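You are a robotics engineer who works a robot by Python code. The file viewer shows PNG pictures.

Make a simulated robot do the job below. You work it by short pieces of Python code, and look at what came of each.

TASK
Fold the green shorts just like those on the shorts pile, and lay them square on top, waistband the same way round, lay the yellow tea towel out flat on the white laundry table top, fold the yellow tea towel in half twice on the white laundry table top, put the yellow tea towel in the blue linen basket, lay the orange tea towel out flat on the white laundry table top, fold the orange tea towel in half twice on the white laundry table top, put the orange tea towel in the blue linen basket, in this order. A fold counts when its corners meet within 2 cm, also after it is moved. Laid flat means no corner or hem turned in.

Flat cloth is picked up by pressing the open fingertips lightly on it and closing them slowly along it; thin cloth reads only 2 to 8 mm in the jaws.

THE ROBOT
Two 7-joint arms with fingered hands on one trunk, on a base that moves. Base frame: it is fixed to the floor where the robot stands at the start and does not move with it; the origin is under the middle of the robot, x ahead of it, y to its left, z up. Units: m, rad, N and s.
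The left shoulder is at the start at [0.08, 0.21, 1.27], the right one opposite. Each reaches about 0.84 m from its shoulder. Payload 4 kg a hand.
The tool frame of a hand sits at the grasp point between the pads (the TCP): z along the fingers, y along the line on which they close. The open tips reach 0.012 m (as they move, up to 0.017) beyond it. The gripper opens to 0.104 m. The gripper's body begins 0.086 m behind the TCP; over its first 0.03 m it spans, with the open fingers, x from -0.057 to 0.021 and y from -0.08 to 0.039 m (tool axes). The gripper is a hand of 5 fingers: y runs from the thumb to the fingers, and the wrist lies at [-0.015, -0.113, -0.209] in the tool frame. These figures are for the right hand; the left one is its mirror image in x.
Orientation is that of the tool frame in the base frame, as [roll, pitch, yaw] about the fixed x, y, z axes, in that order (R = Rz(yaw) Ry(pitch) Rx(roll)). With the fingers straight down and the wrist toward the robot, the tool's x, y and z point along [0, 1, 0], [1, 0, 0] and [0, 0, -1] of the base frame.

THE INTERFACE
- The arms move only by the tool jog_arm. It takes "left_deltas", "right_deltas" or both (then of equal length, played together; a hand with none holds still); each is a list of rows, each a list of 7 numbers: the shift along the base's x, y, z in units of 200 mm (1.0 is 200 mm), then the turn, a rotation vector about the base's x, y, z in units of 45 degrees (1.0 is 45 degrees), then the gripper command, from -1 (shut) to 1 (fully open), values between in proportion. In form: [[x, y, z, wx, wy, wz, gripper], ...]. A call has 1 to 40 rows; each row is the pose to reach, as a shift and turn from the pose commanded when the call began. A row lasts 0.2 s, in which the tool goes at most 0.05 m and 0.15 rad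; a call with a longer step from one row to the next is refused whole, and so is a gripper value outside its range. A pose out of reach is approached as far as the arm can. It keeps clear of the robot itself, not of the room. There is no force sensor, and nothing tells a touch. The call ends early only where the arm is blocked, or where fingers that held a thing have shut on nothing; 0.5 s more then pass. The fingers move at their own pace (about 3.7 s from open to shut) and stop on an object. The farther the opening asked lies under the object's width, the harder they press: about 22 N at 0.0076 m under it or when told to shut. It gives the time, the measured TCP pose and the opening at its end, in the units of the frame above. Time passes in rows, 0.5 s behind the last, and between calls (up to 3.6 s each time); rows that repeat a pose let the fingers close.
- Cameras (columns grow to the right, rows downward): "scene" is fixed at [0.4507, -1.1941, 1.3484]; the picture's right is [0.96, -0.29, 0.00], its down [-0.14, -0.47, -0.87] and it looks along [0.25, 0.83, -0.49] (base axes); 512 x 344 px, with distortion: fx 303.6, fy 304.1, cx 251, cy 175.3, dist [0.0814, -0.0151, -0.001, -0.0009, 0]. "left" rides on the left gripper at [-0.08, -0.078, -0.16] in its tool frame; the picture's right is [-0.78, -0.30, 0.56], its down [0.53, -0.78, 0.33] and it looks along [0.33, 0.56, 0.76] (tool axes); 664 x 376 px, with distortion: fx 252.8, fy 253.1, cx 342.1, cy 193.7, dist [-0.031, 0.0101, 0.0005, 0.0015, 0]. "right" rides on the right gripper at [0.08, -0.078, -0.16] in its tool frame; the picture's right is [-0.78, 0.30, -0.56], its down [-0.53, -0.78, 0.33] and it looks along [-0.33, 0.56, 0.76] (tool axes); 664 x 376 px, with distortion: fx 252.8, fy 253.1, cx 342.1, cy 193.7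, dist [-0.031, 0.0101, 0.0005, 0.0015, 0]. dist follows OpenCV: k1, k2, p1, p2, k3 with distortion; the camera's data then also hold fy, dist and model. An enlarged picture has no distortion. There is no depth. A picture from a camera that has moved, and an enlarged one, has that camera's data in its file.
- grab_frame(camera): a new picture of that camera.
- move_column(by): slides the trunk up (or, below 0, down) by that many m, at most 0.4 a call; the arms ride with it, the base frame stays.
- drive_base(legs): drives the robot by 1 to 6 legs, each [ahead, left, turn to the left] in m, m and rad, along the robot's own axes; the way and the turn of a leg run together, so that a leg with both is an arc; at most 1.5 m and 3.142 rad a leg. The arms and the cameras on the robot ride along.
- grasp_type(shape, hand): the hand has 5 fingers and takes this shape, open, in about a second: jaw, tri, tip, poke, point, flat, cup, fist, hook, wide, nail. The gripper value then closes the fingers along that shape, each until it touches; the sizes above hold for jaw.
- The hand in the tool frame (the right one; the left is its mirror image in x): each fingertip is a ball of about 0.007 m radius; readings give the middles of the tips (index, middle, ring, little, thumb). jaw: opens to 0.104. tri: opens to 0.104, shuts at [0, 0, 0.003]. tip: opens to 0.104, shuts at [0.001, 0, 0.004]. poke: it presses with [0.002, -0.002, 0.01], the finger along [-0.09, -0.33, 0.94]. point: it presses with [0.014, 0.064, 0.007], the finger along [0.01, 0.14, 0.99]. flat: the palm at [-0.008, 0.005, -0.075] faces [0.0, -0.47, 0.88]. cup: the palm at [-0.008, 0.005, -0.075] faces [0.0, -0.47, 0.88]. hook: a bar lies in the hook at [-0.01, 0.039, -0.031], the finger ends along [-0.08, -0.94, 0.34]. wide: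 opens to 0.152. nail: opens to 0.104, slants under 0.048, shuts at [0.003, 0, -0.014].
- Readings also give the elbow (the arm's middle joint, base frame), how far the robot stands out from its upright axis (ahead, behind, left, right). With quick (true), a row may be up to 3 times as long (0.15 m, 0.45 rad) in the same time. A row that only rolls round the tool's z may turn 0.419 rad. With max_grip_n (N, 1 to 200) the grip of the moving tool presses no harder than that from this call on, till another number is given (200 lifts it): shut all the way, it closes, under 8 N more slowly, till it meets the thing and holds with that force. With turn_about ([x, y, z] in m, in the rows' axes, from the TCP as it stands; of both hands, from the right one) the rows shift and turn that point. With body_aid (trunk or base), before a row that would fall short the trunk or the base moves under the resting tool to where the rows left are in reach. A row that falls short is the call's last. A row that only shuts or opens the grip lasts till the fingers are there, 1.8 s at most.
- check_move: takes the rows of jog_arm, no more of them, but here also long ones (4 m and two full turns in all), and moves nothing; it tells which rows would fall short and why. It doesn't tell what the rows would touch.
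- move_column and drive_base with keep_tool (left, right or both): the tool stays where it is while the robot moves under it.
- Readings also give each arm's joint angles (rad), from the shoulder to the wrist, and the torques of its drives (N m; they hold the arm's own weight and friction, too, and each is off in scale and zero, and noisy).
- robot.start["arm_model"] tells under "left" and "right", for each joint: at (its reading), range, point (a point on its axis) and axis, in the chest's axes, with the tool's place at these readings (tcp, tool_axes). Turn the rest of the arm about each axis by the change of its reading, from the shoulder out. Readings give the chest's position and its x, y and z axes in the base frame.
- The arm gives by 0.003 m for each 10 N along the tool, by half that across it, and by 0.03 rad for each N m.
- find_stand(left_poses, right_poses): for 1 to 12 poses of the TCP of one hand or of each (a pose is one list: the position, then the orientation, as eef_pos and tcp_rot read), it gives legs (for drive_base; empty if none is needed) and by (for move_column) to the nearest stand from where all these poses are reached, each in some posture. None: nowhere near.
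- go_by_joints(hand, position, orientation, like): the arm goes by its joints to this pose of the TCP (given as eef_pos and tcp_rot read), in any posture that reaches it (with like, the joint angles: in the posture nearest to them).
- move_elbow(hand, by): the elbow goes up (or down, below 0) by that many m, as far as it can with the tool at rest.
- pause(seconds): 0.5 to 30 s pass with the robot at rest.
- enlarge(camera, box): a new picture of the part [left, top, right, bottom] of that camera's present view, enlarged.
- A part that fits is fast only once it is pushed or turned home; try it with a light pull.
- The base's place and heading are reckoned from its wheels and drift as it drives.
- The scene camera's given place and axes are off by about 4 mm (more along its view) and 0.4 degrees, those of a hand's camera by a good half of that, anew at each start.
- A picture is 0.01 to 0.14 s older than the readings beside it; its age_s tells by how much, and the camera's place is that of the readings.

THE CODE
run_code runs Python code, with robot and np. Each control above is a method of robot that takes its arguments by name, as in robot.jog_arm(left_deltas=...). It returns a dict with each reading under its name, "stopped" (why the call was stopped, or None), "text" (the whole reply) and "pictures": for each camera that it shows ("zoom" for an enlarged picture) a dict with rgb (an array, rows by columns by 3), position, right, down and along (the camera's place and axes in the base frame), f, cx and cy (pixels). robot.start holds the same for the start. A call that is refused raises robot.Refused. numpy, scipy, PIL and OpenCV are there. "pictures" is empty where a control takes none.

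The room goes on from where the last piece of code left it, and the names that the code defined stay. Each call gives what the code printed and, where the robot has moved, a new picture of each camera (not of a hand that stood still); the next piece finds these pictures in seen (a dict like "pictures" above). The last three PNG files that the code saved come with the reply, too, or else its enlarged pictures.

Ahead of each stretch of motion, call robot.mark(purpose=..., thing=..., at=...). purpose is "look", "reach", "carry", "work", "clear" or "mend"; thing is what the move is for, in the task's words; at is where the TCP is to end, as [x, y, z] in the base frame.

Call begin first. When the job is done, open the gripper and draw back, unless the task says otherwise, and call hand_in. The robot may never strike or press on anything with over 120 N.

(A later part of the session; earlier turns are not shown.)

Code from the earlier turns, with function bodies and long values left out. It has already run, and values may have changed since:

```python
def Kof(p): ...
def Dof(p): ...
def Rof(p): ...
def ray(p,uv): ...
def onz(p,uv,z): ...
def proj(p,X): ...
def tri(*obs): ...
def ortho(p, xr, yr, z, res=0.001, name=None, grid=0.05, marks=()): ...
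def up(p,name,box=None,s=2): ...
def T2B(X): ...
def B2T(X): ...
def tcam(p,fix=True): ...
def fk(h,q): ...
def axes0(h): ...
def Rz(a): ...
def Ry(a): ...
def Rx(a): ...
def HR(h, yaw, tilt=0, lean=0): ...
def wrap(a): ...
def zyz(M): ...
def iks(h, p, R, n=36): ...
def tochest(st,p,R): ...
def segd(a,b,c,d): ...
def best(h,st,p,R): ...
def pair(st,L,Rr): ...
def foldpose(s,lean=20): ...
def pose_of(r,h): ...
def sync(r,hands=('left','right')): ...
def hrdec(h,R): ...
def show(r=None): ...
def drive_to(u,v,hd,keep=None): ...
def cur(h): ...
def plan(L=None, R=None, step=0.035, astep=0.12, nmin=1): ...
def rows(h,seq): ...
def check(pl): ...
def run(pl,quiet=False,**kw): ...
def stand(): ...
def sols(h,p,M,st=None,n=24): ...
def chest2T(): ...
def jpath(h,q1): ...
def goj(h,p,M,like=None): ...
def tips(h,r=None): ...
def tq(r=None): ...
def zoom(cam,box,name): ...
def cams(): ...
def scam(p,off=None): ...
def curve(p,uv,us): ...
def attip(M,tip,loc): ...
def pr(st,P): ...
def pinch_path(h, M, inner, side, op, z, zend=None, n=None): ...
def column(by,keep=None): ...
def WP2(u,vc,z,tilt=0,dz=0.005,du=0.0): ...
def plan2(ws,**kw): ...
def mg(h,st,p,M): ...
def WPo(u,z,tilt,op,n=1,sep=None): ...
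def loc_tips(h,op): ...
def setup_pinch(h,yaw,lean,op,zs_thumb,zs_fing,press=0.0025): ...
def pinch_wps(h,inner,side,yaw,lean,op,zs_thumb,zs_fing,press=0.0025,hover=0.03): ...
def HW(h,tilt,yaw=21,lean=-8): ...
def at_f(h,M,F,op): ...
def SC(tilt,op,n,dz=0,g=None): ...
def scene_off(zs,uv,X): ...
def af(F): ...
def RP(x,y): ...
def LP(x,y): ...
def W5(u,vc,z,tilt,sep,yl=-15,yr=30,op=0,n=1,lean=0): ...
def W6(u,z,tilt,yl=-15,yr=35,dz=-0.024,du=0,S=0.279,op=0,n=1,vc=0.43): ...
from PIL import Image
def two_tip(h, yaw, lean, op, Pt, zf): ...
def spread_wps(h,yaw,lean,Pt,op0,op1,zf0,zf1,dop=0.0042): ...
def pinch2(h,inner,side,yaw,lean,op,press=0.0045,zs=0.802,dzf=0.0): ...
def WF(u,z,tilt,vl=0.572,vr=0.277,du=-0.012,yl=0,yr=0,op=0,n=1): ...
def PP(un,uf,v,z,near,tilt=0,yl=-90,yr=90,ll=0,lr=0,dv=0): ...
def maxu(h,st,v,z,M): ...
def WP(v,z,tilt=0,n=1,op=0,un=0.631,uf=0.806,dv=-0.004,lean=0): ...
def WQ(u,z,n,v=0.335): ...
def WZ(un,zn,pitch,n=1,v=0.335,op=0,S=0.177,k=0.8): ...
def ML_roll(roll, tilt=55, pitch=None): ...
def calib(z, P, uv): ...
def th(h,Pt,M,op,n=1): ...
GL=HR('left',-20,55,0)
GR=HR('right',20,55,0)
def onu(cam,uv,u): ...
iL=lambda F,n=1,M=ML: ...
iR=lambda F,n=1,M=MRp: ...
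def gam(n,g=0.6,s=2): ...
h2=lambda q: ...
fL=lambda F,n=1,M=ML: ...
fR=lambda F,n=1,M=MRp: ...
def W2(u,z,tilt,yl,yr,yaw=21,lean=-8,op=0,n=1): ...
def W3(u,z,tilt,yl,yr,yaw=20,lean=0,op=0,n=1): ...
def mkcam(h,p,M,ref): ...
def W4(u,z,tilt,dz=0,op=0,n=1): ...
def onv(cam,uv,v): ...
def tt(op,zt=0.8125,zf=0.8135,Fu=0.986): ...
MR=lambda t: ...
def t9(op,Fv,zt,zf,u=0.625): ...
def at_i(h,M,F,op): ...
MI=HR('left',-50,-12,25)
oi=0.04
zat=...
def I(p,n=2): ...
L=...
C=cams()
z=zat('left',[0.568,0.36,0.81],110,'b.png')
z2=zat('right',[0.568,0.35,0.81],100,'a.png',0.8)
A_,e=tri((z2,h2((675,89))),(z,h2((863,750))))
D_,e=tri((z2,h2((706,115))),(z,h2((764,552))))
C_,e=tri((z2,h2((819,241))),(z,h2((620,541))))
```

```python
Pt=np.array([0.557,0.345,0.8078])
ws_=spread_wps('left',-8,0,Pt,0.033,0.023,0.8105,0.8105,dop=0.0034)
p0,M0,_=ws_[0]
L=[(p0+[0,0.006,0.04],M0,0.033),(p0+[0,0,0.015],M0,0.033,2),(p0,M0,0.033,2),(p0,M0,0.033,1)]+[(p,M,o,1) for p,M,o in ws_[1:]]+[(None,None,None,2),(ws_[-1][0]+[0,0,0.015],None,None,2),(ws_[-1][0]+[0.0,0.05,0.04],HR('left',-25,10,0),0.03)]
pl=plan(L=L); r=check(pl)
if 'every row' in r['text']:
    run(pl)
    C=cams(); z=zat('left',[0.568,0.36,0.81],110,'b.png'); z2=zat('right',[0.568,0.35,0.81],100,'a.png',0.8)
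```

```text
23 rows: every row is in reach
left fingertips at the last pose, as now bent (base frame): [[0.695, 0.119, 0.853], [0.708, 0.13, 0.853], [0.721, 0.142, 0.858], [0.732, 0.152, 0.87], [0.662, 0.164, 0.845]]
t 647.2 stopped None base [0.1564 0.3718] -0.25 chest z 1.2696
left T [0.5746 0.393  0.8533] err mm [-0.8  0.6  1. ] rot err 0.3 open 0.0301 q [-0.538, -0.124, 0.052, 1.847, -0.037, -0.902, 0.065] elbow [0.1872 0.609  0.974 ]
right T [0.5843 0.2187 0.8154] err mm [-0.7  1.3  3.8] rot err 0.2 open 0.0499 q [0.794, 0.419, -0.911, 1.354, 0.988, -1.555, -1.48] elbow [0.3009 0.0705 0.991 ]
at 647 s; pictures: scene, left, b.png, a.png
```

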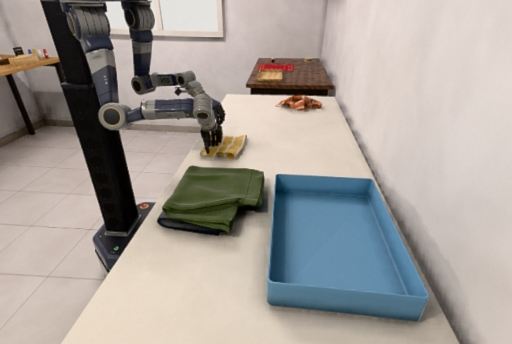

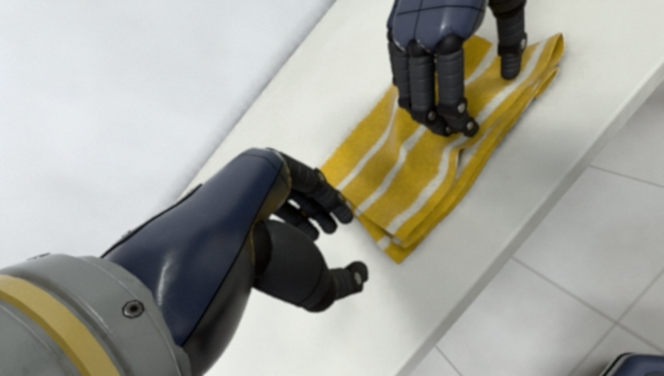

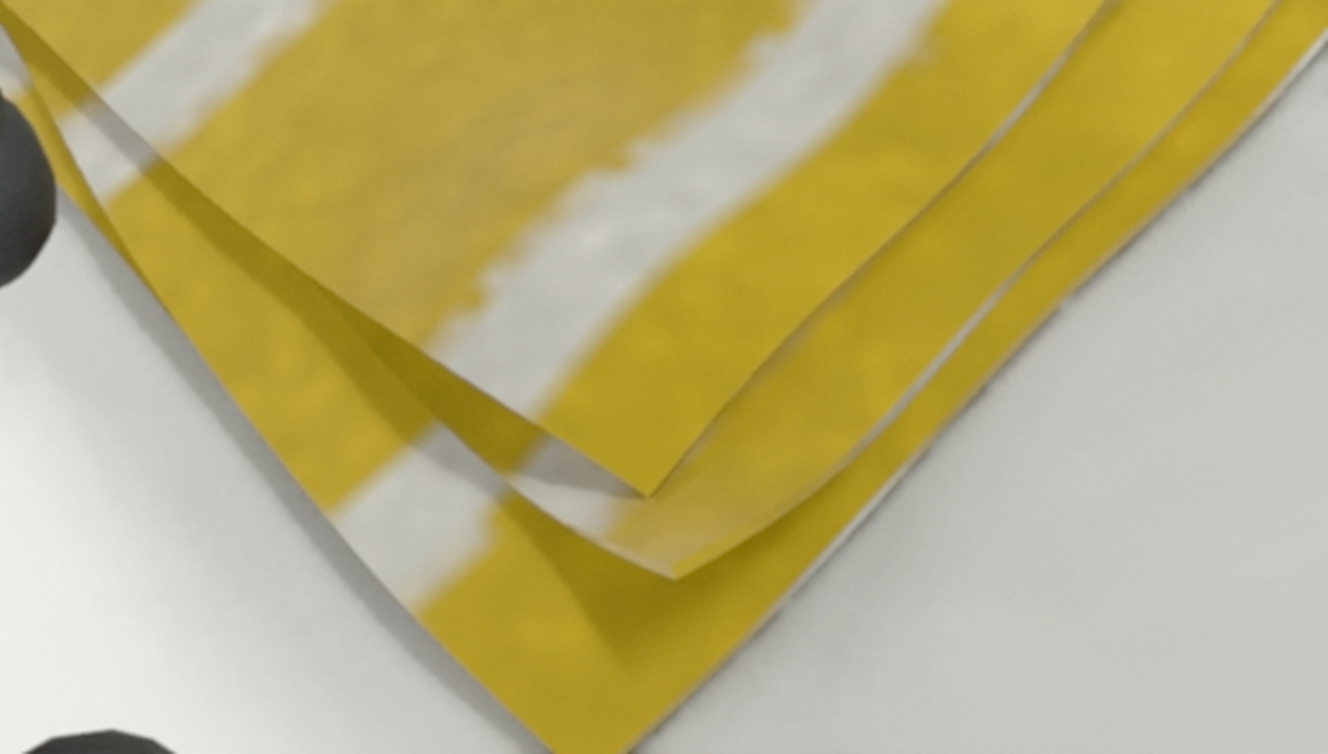

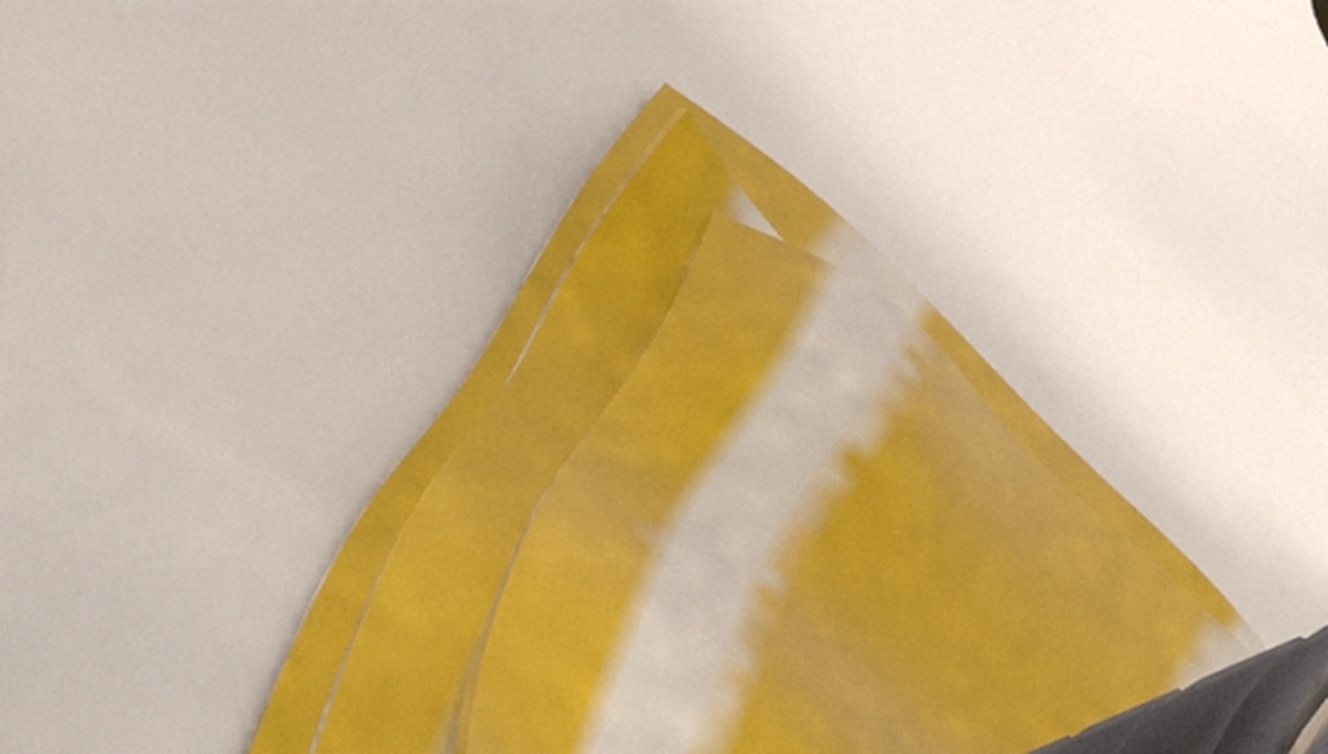

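```python
M=HR('right',12,-14,0); pr0=cur('right')
a=at_f('right',M,(0.607,0.27,0.835),0.03); b=at_f('right',M,(0.607,0.27,0.8085),0.03); c=at_f('right',M,(0.528,0.27,0.8085),0.03)
R=[(pr0[0]+[0,0,0.025],pr0[1],0.046,2),((0.588,0.245,0.85),HR('right',50,-6,0),0.036),(a,M,0.03),(b,M,0.03,3),(c,M,0.03,7)]
L=[((0.55,0.41,0.865),HR('left',-18,14,0),0.034),((0.48,0.42,0.865),HR('left',-8,30,0),0.046),((0.44,0.40,0.845),HR('left',-12,48,0),0.055),th('left',(0.415,0.385,0.79),GL,0.055),(None,None,None)]
pl=plan(L=L,R=R,astep=0.14); r=check(pl)
if 'every row' in r['text']:
    robot.mark(purpose='mend',thing='yellow tea towel',at=T2B(c).tolist())
    run(pl)
    C=cams()
    ortho(C['right'],(0.44,0.70),(0.12,0.44),0.808,res=0.0004,name='c.png',grid=0.02)
    z=zat('left',[0.475,0.27,0.80],260,'b.png',0.6)
```

```text
23 rows: every row is in reach
left fingertips at the last pose, as now bent (base frame): [[0.551, 0.17, 0.836], [0.562, 0.183, 0.837], [0.571, 0.197, 0.84], [0.575, 0.215, 0.847], [0.535, 0.193, 0.8]]
right fingertips at the last pose, as now bent (base frame): [[0.603, 0.062, 0.807], [0.601, 0.046, 0.807], [0.598, 0.029, 0.81], [0.601, 0.015, 0.822], [0.54, 0.069, 0.824]]
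t 652.6 stopped None base [0.1564 0.3718] -0.25 chest z 1.2702
left T [0.4309 0.3798 0.8209] err mm [-0.7  0.9  0.6] rot err 0.0 open 0.0538 q [-0.803, -0.524, -0.328, 1.386, -2.288, -1.072, 2.391] elbow [0.1259 0.7048 1.02  ]
right T [0.5043 0.2773 0.8201] err mm [-1.2  1.3  1.9] rot err 0.3 open 0.0292 q [0.614, -0.23, -0.857, 1.894, -0.168, -1.33, -0.014] elbow [0.1596 0.1949 0.981 ]
at 653 s; pictures: scene, right, left, c.png, b.png
```

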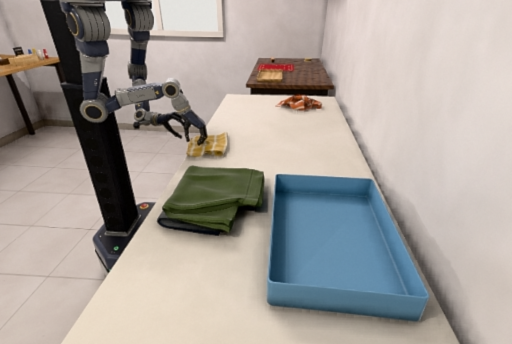

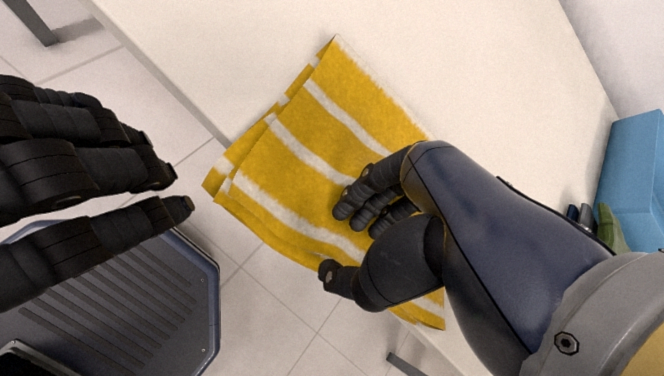

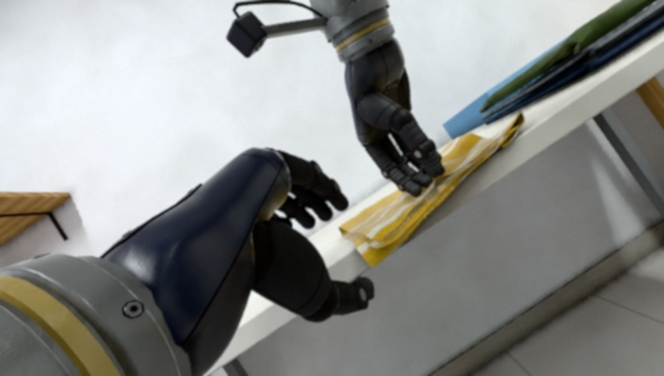

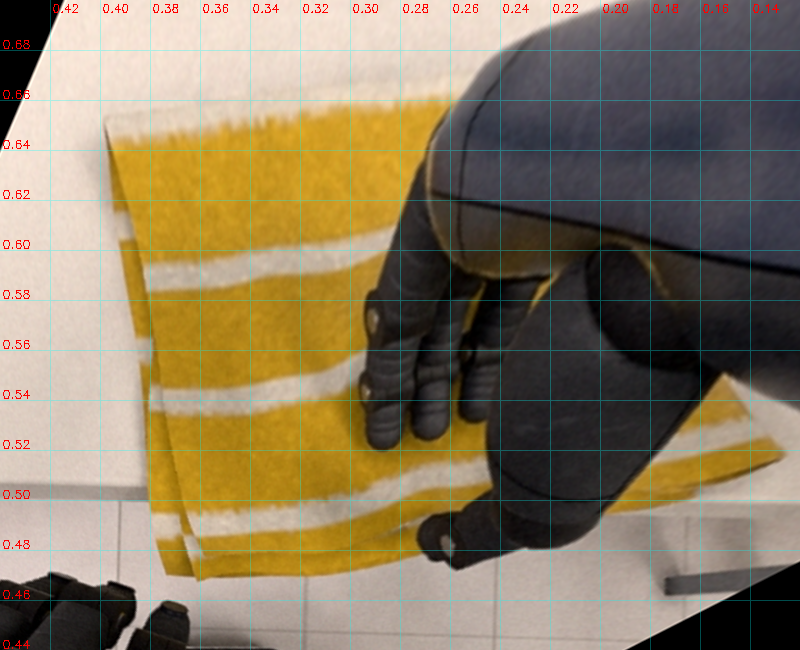

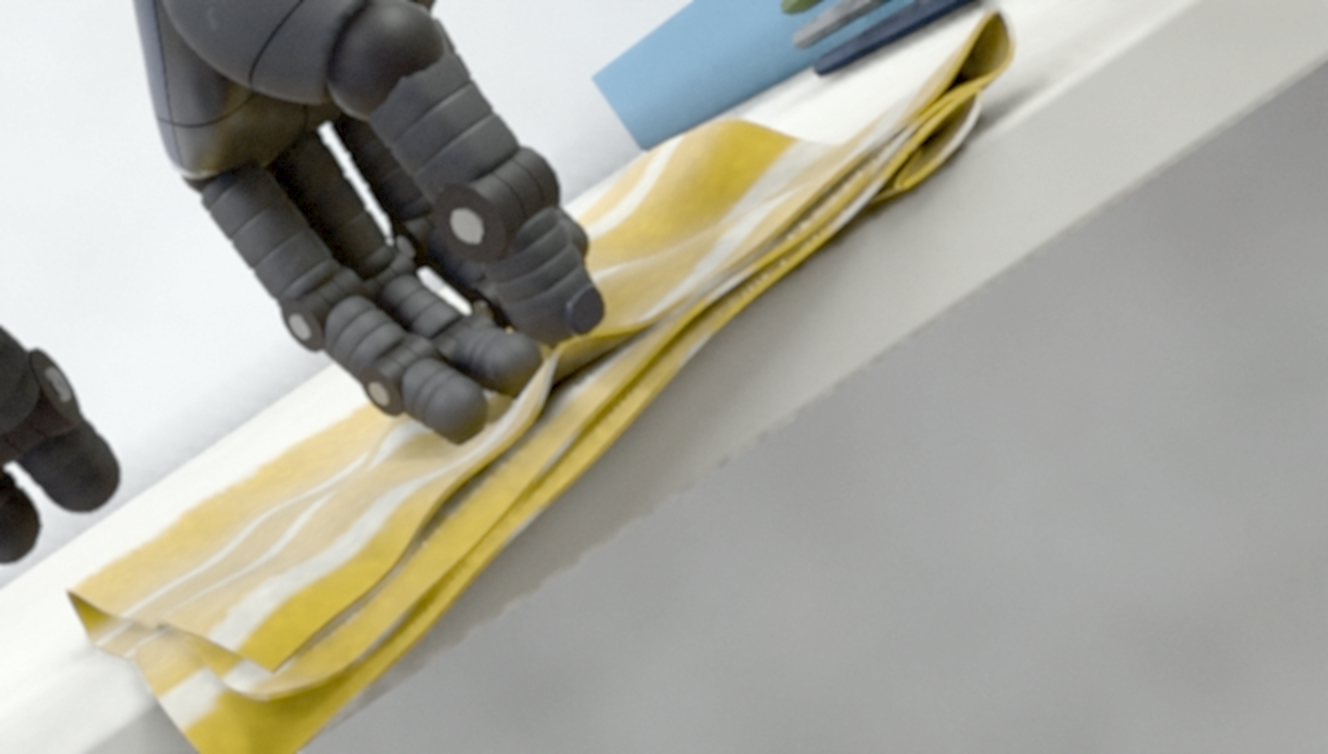

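```python
z=zat('left',[0.50,0.17,0.82],90,'b.png',0.6); z2=zoom('right',[385,290,475,345],'a.png'); gam('a.png',g=0.8)
```

```text
at 653 s; pictures: b.png, a.png
```

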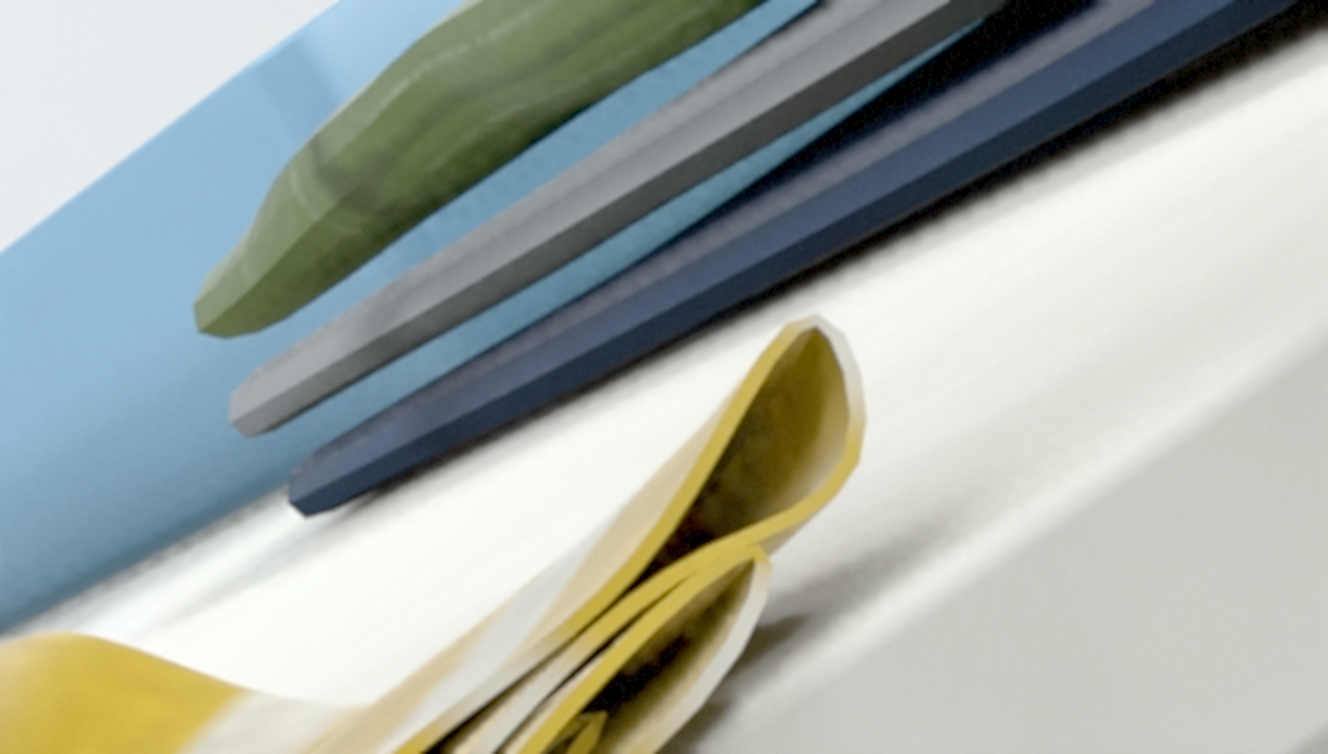

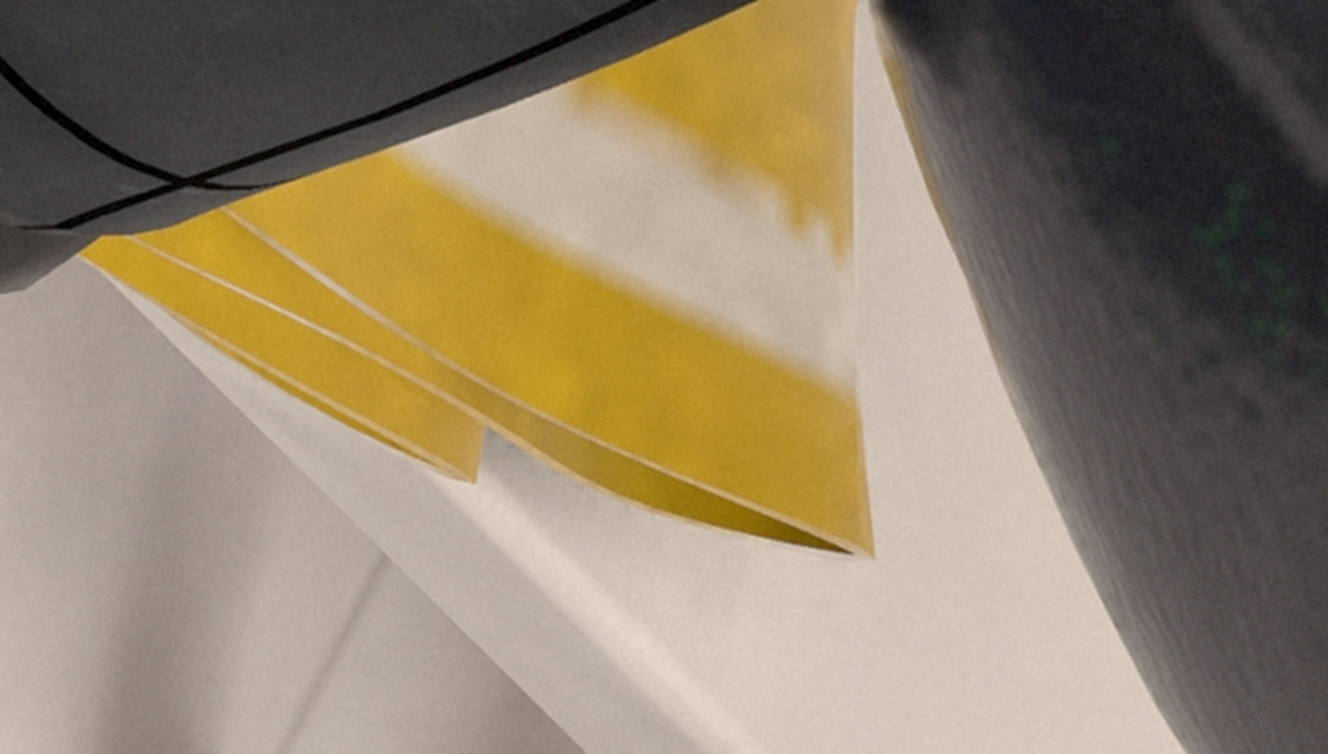

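```python
print('top',tri((z2,h2((873,556))),(z,h2((815,322)))))
print('low',tri((z2,h2((475,481))),(z,h2((762,552)))))
print('top belly',tri((z2,h2((660,512))),(z,h2((848,465)))))
print('edge',onz(z2,h2((620,630)),0.802))
```

```text
top (array([0.5146, 0.1429, 0.8191]), [0.0038, 0.0038])
low (array([0.5022, 0.1658, 0.8085]), [0.0036, 0.0036])
top belly (array([0.5094, 0.1511, 0.8093]), [0.0039, 0.0039])
edge [0.5024 0.1367 0.802 ]
at 653 s; pictures: none, as the robot has not moved
```

```python
M=HR('right',8,-14,0); pr0=cur('right')
a=at_f('right',M,(0.567,0.188,0.832),0.03); b=at_f('right',M,(0.565,0.186,0.8085),0.03); c=at_f('right',M,(0.532,0.186,0.8085),0.03)
pl=plan(R=[(pr0[0]+[0.003,-0.005,0.022],pr0[1],0.03,2),(a,M,0.03),(b,M,0.03,3),(c,M,0.03,4)])
run(pl)
C=cams()
ortho(C['right'],(0.44,0.70),(0.10,0.42),0.808,res=0.0004,name='c.png',grid=0.02)
z=zat('left',[0.475,0.25,0.80],280,'b.png',0.6)
```

```text
t 655.4 stopped None base [0.1564 0.3718] -0.25 chest z 1.2694
left T [0.4307 0.3799 0.8209] err mm [-0.9  1.   0.6] rot err 0.0 open 0.0538 q [-0.801, -0.525, -0.328, 1.389, -2.288, -1.07, 2.389] elbow [0.1255 0.7057 1.02  ]
right T [0.5086 0.1945 0.82  ] err mm [-1.4  1.   1.8] rot err 0.4 open 0.0281 q [0.789, -0.264, -0.689, 1.936, -0.056, -1.337, -0.297] elbow [0.1608 0.2181 0.984 ]
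at 656 s; pictures: scene, right, c.png, b.png
```

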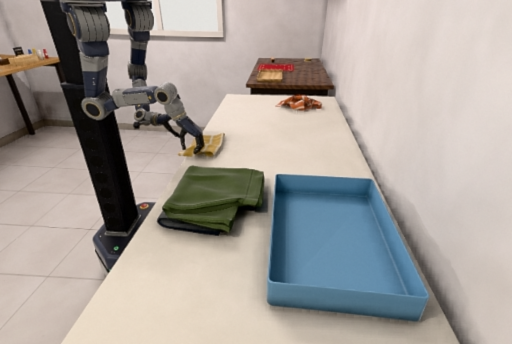

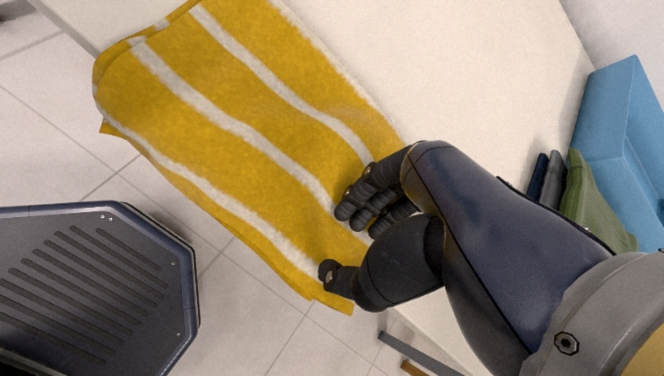

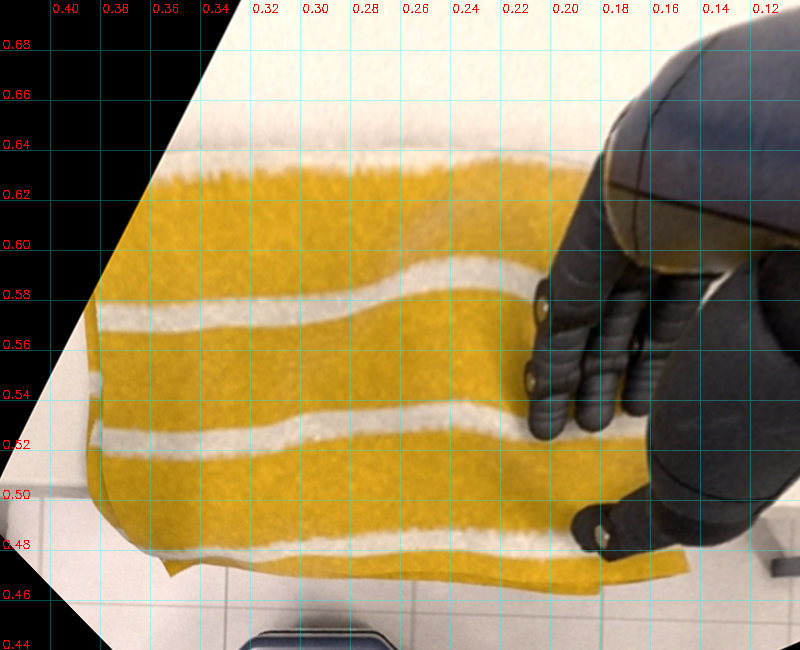

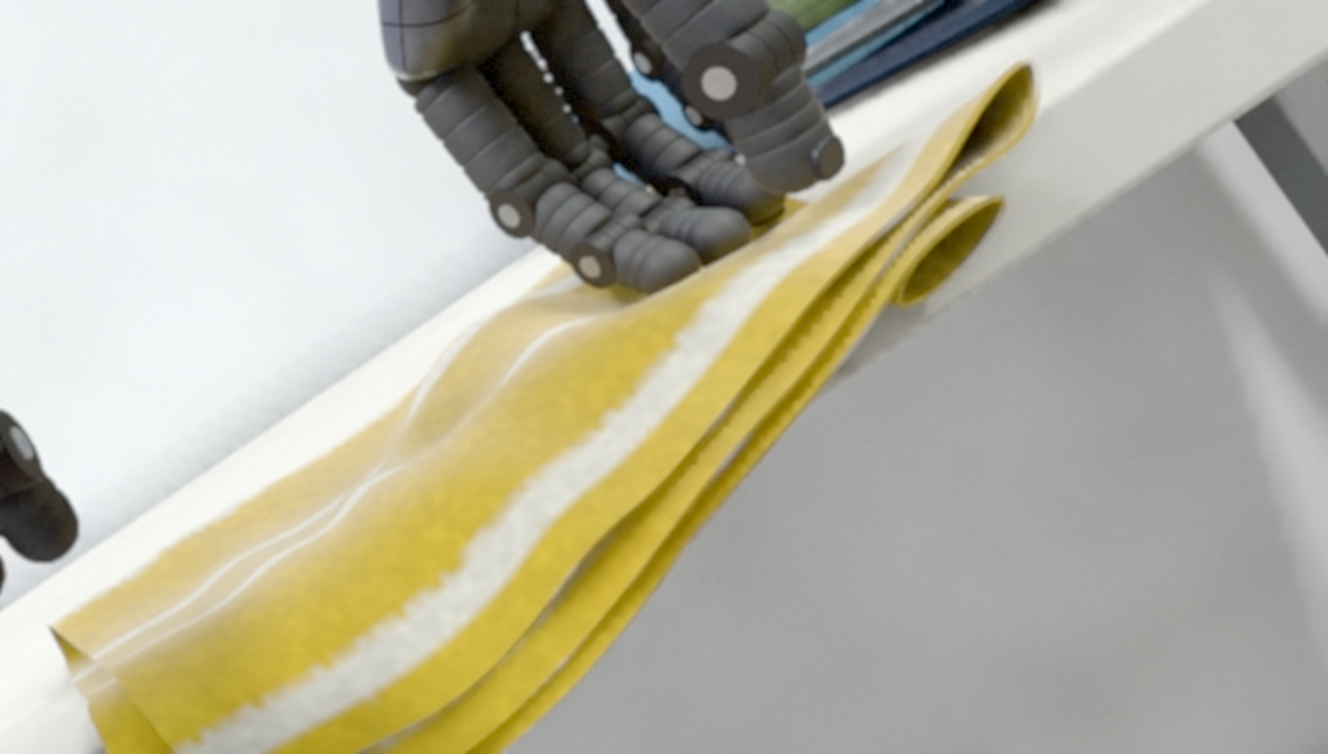

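```python
z=zat('left',[0.48,0.35,0.785],120,'b.png',0.6); z2=zoom('right',[60,60,170,160],'a.png'); gam('a.png',g=0.8)
Image.fromarray(C['left']['rgb']).save('c.png')
```

```text
at 656 s; pictures: b.png, a.png, c.png
```

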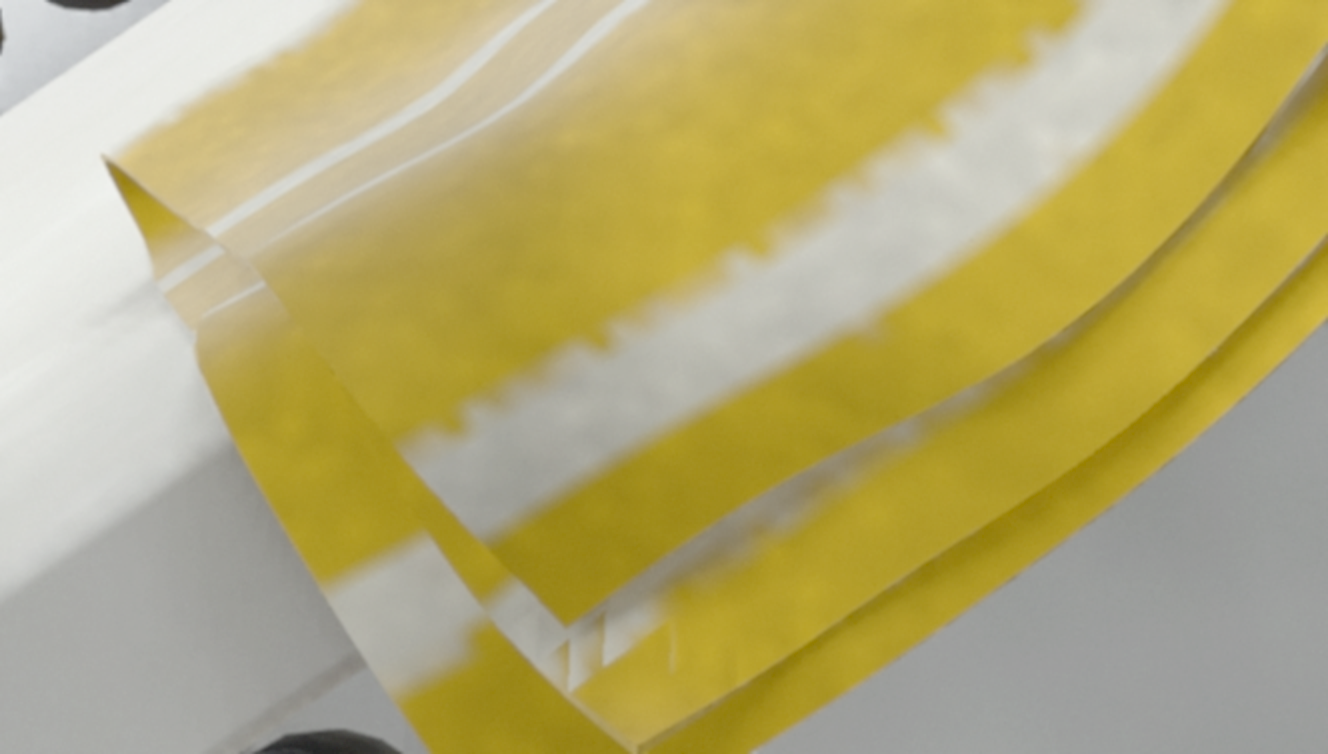

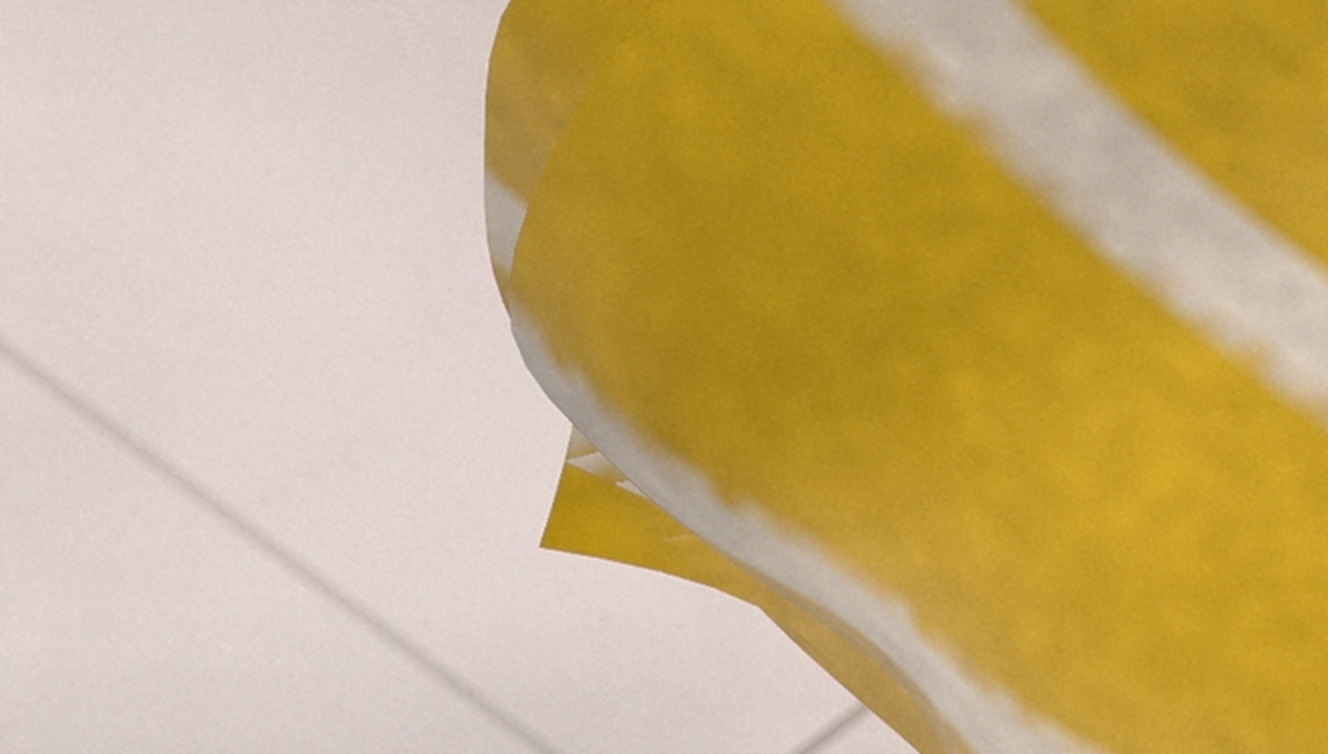

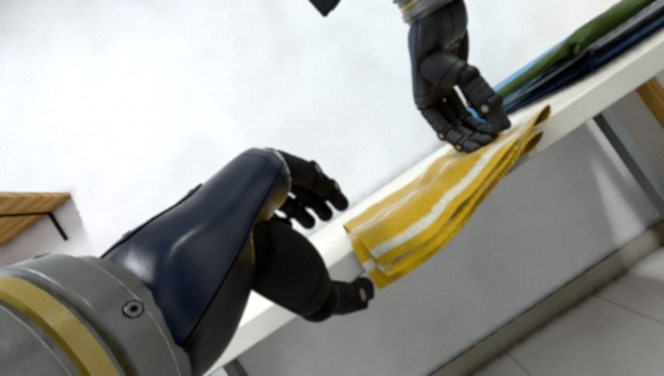

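```python
z=zoom('left',[490,90,590,160],'b.png'); gam('b.png',g=0.6); z2=zoom('right',[285,270,385,330],'a.png'); gam('a.png',g=0.8)
```

```text
at 656 s; pictures: b.png, a.png
```

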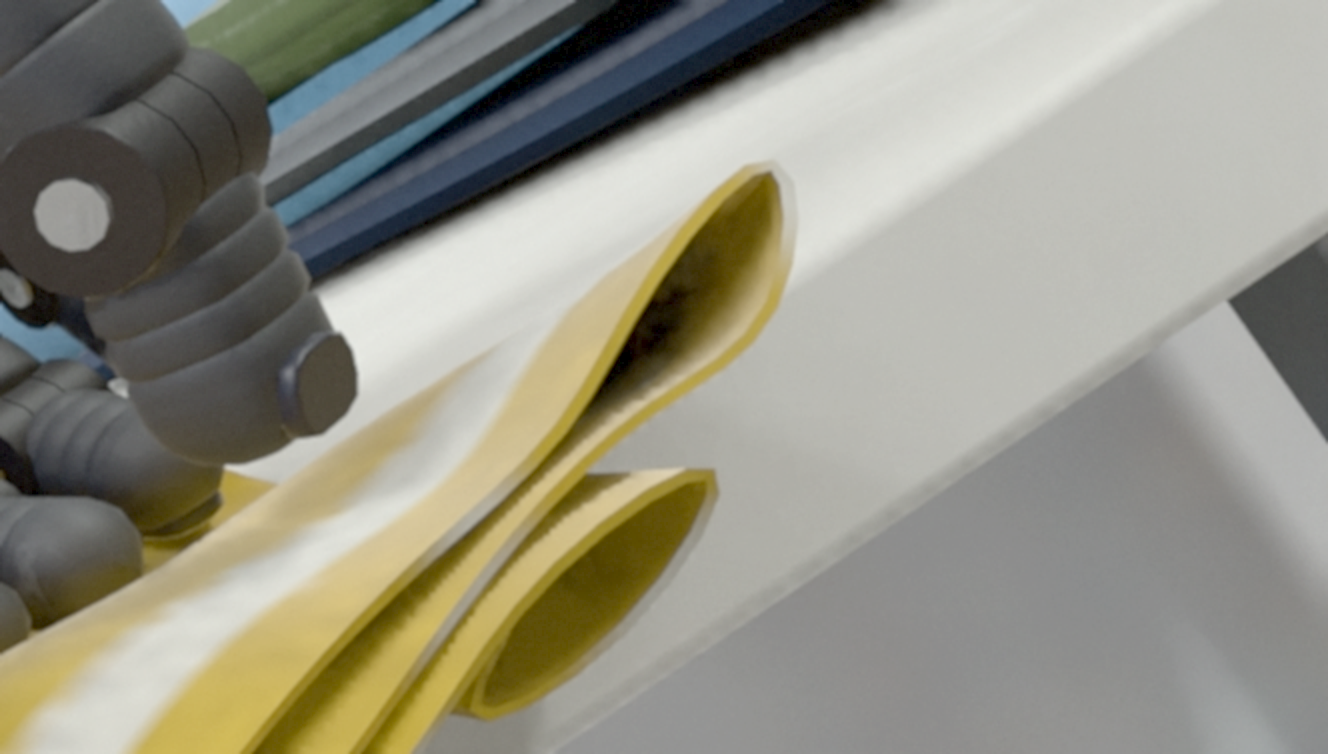

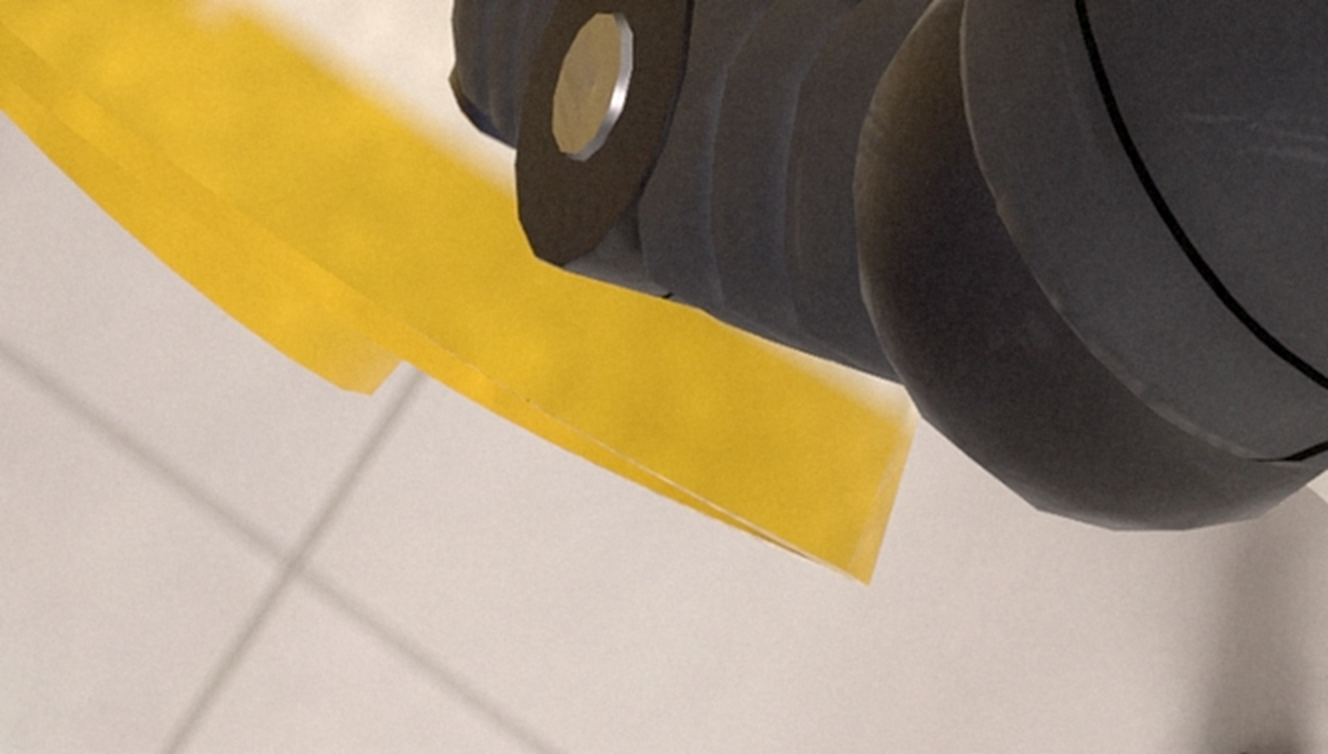

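```python
print('top',tri((z2,h2((869,583))),(z,h2((775,165)))))
print('low',tri((z2,h2((370,393))),(z,h2((714,475)))))
print('belly',onu(z,h2((750,340)),0.47), 'B pleat',onu(z,h2((470,715)),0.478))
```

```text
top (array([0.472 , 0.1501, 0.8131]), [0.0028, 0.0028])
low (array([0.4643, 0.1771, 0.795 ]), [0.0025, 0.0025])
belly [0.47  0.166 0.801] B pleat [0.478  0.1996 0.7856]
at 656 s; pictures: none, as the robot has not moved
```

```python
pR=cur('right')[0]
R=[(pR+[0,-0.002,0.024],HR('right',6,-10,0),0.034,2),
   ((0.462,0.17,0.855),HR('right',5,12,0),0.048),
   ((0.438,0.158,0.83),HR('right',6,36,0),0.058),
   th('right',(0.445,0.150,0.776),GR,0.06),
   th('right',(0.489,0.157,0.776),GR,0.06,3),
   th('right',(0.489,0.157,0.792),GR,0.052,2)]
pl=plan(R=R,astep=0.14); r=check(pl)
if 'every row' in r['text']:
    robot.mark(purpose='mend',thing='yellow tea towel',at=T2B(pl['right'][-1][0]).tolist())
    run(pl)
    C=cams(); z=zat('left',[0.48,0.17,0.80],130,'b.png',0.6); z2=zat('right',[0.48,0.18,0.80],160,'a.png',0.7)
```

```text
16 rows: every row is in reach
right fingertips at the last pose, as now bent (base frame): [[0.544, -0.036, 0.838], [0.544, -0.053, 0.838], [0.54, -0.069, 0.841], [0.531, -0.085, 0.849], [0.518, -0.041, 0.801]]
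t 661.0 stopped None base [0.1564 0.3719] -0.25 chest z 1.2701
left T [0.4308 0.3792 0.821 ] err mm [-0.9  0.3  0.7] rot err 0.1 open 0.0538 q [-0.801, -0.524, -0.328, 1.388, -2.288, -1.072, 2.391] elbow [0.1259 0.7048 1.02  ]
right T [0.5032 0.1634 0.8214] err mm [-1.7  0.6  0.3] rot err 0.1 open 0.0515 q [-1.096, -0.808, 0.316, 1.395, 0.641, 0.976, -0.157] elbow [ 0.124  -0.0406  1.077 ]
at 661 s; pictures: scene, right, b.png, a.png
```

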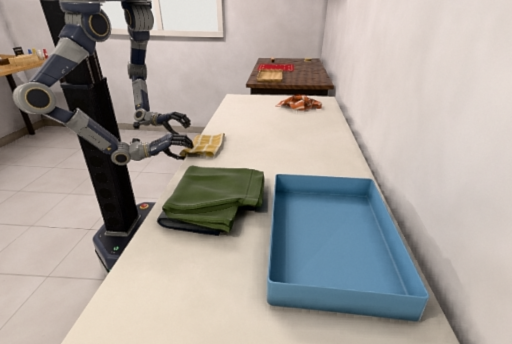

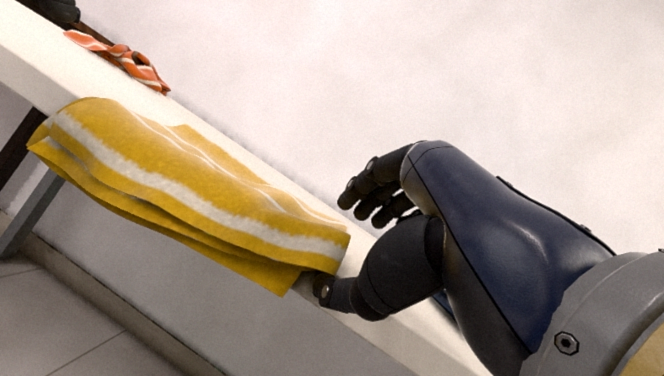

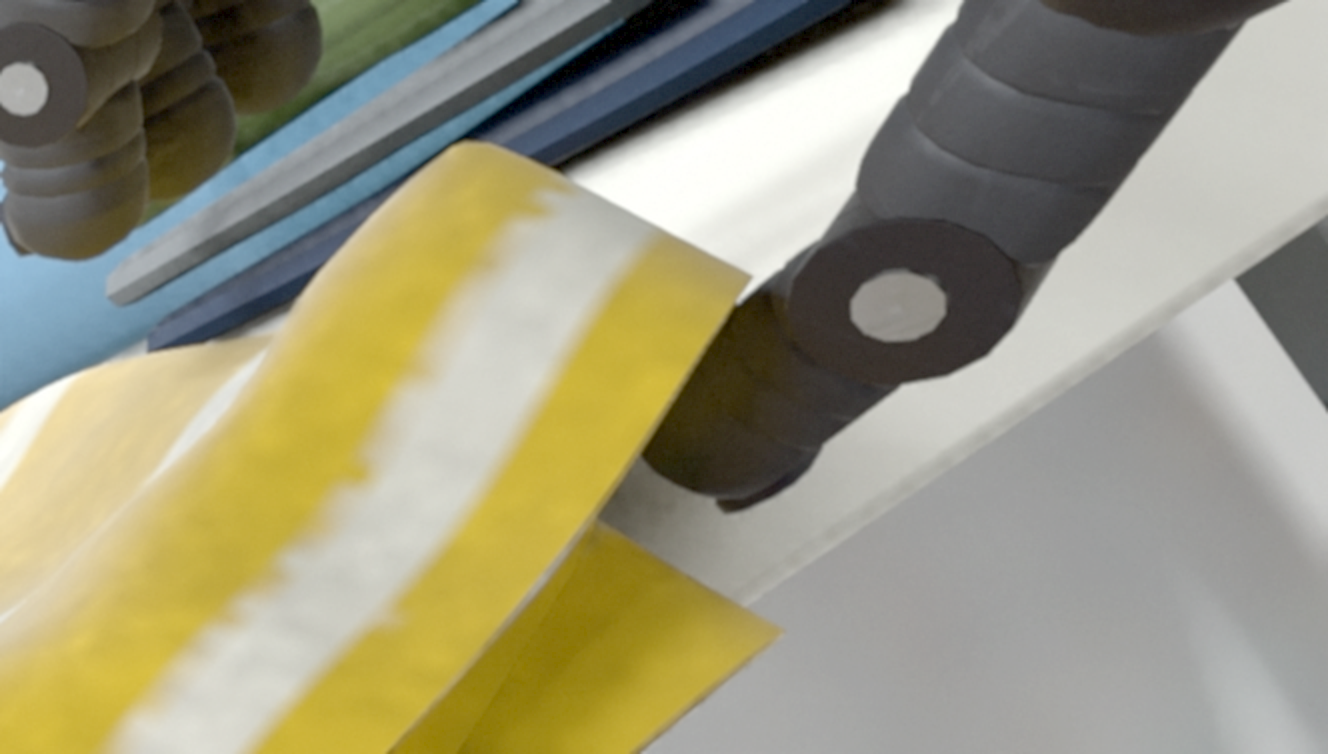

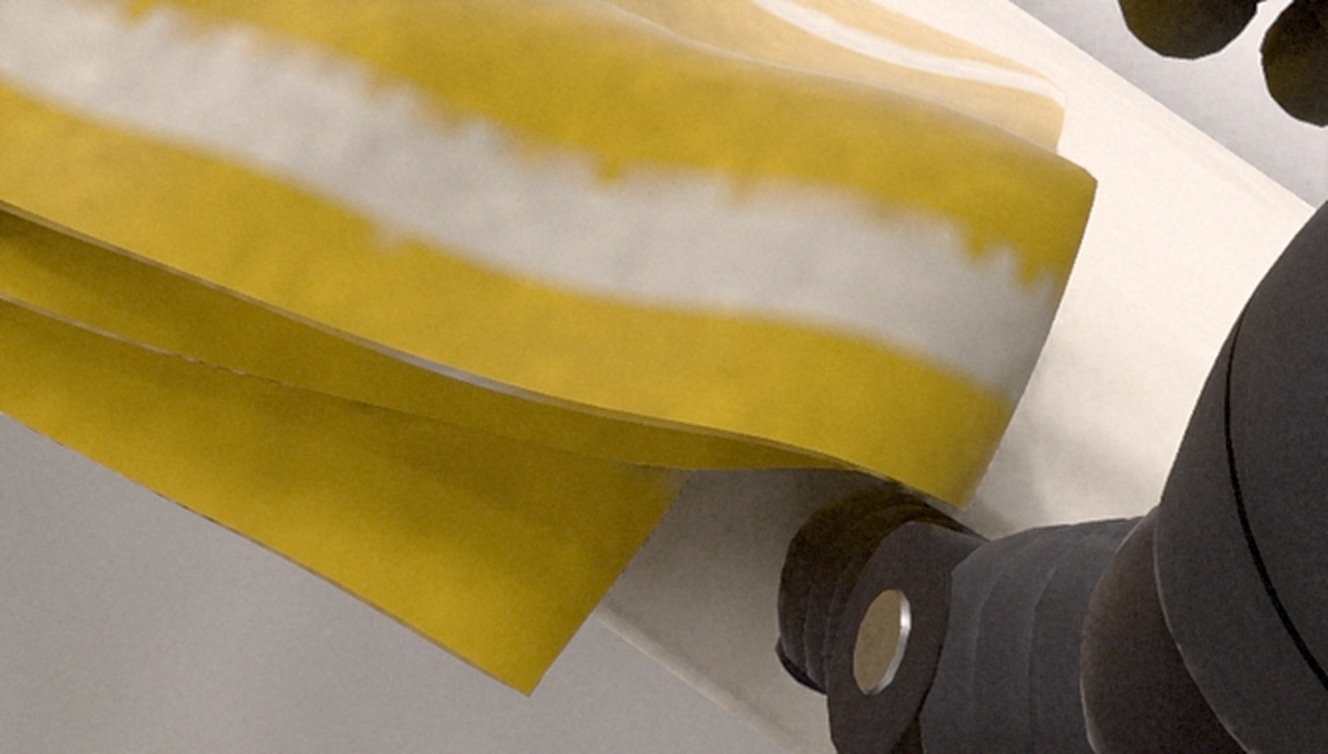

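```python
R=[th('right',(0.490,0.158,0.808),GR,0.043,2),th('right',(0.491,0.165,0.818),GR,0.034,2),th('right',(0.491,0.168,0.822),GR,0.014,5)]
R+=[(R[-1][0],GR,0.0,1),(R[-1][0],GR,0.0,3)]
run(plan(R=R),max_grip_n=10)
C=cams(); z=zat('left',[0.48,0.19,0.81],150,'b.png',0.6); z2=zat('right',[0.48,0.19,0.81],170,'a.png',0.7)
```

```text
t 665.1 stopped None base [0.1564 0.3718] -0.25 chest z 1.2691
left T [0.4308 0.379  0.821 ] err mm [-0.8  0.1  0.7] rot err 0.1 open 0.0538 q [-0.801, -0.527, -0.328, 1.393, -2.288, -1.07, 2.388] elbow [0.1246 0.7054 1.019 ]
right T [0.4952 0.171  0.8363] err mm [-1.3  1.   0.8] rot err 0.2 open 0.0053 q [-1.068, -0.848, 0.281, 1.478, 0.66, 0.956, -0.202] elbow [ 0.1148 -0.0445  1.085 ]
at 665 s; pictures: scene, right, b.png, a.png
```

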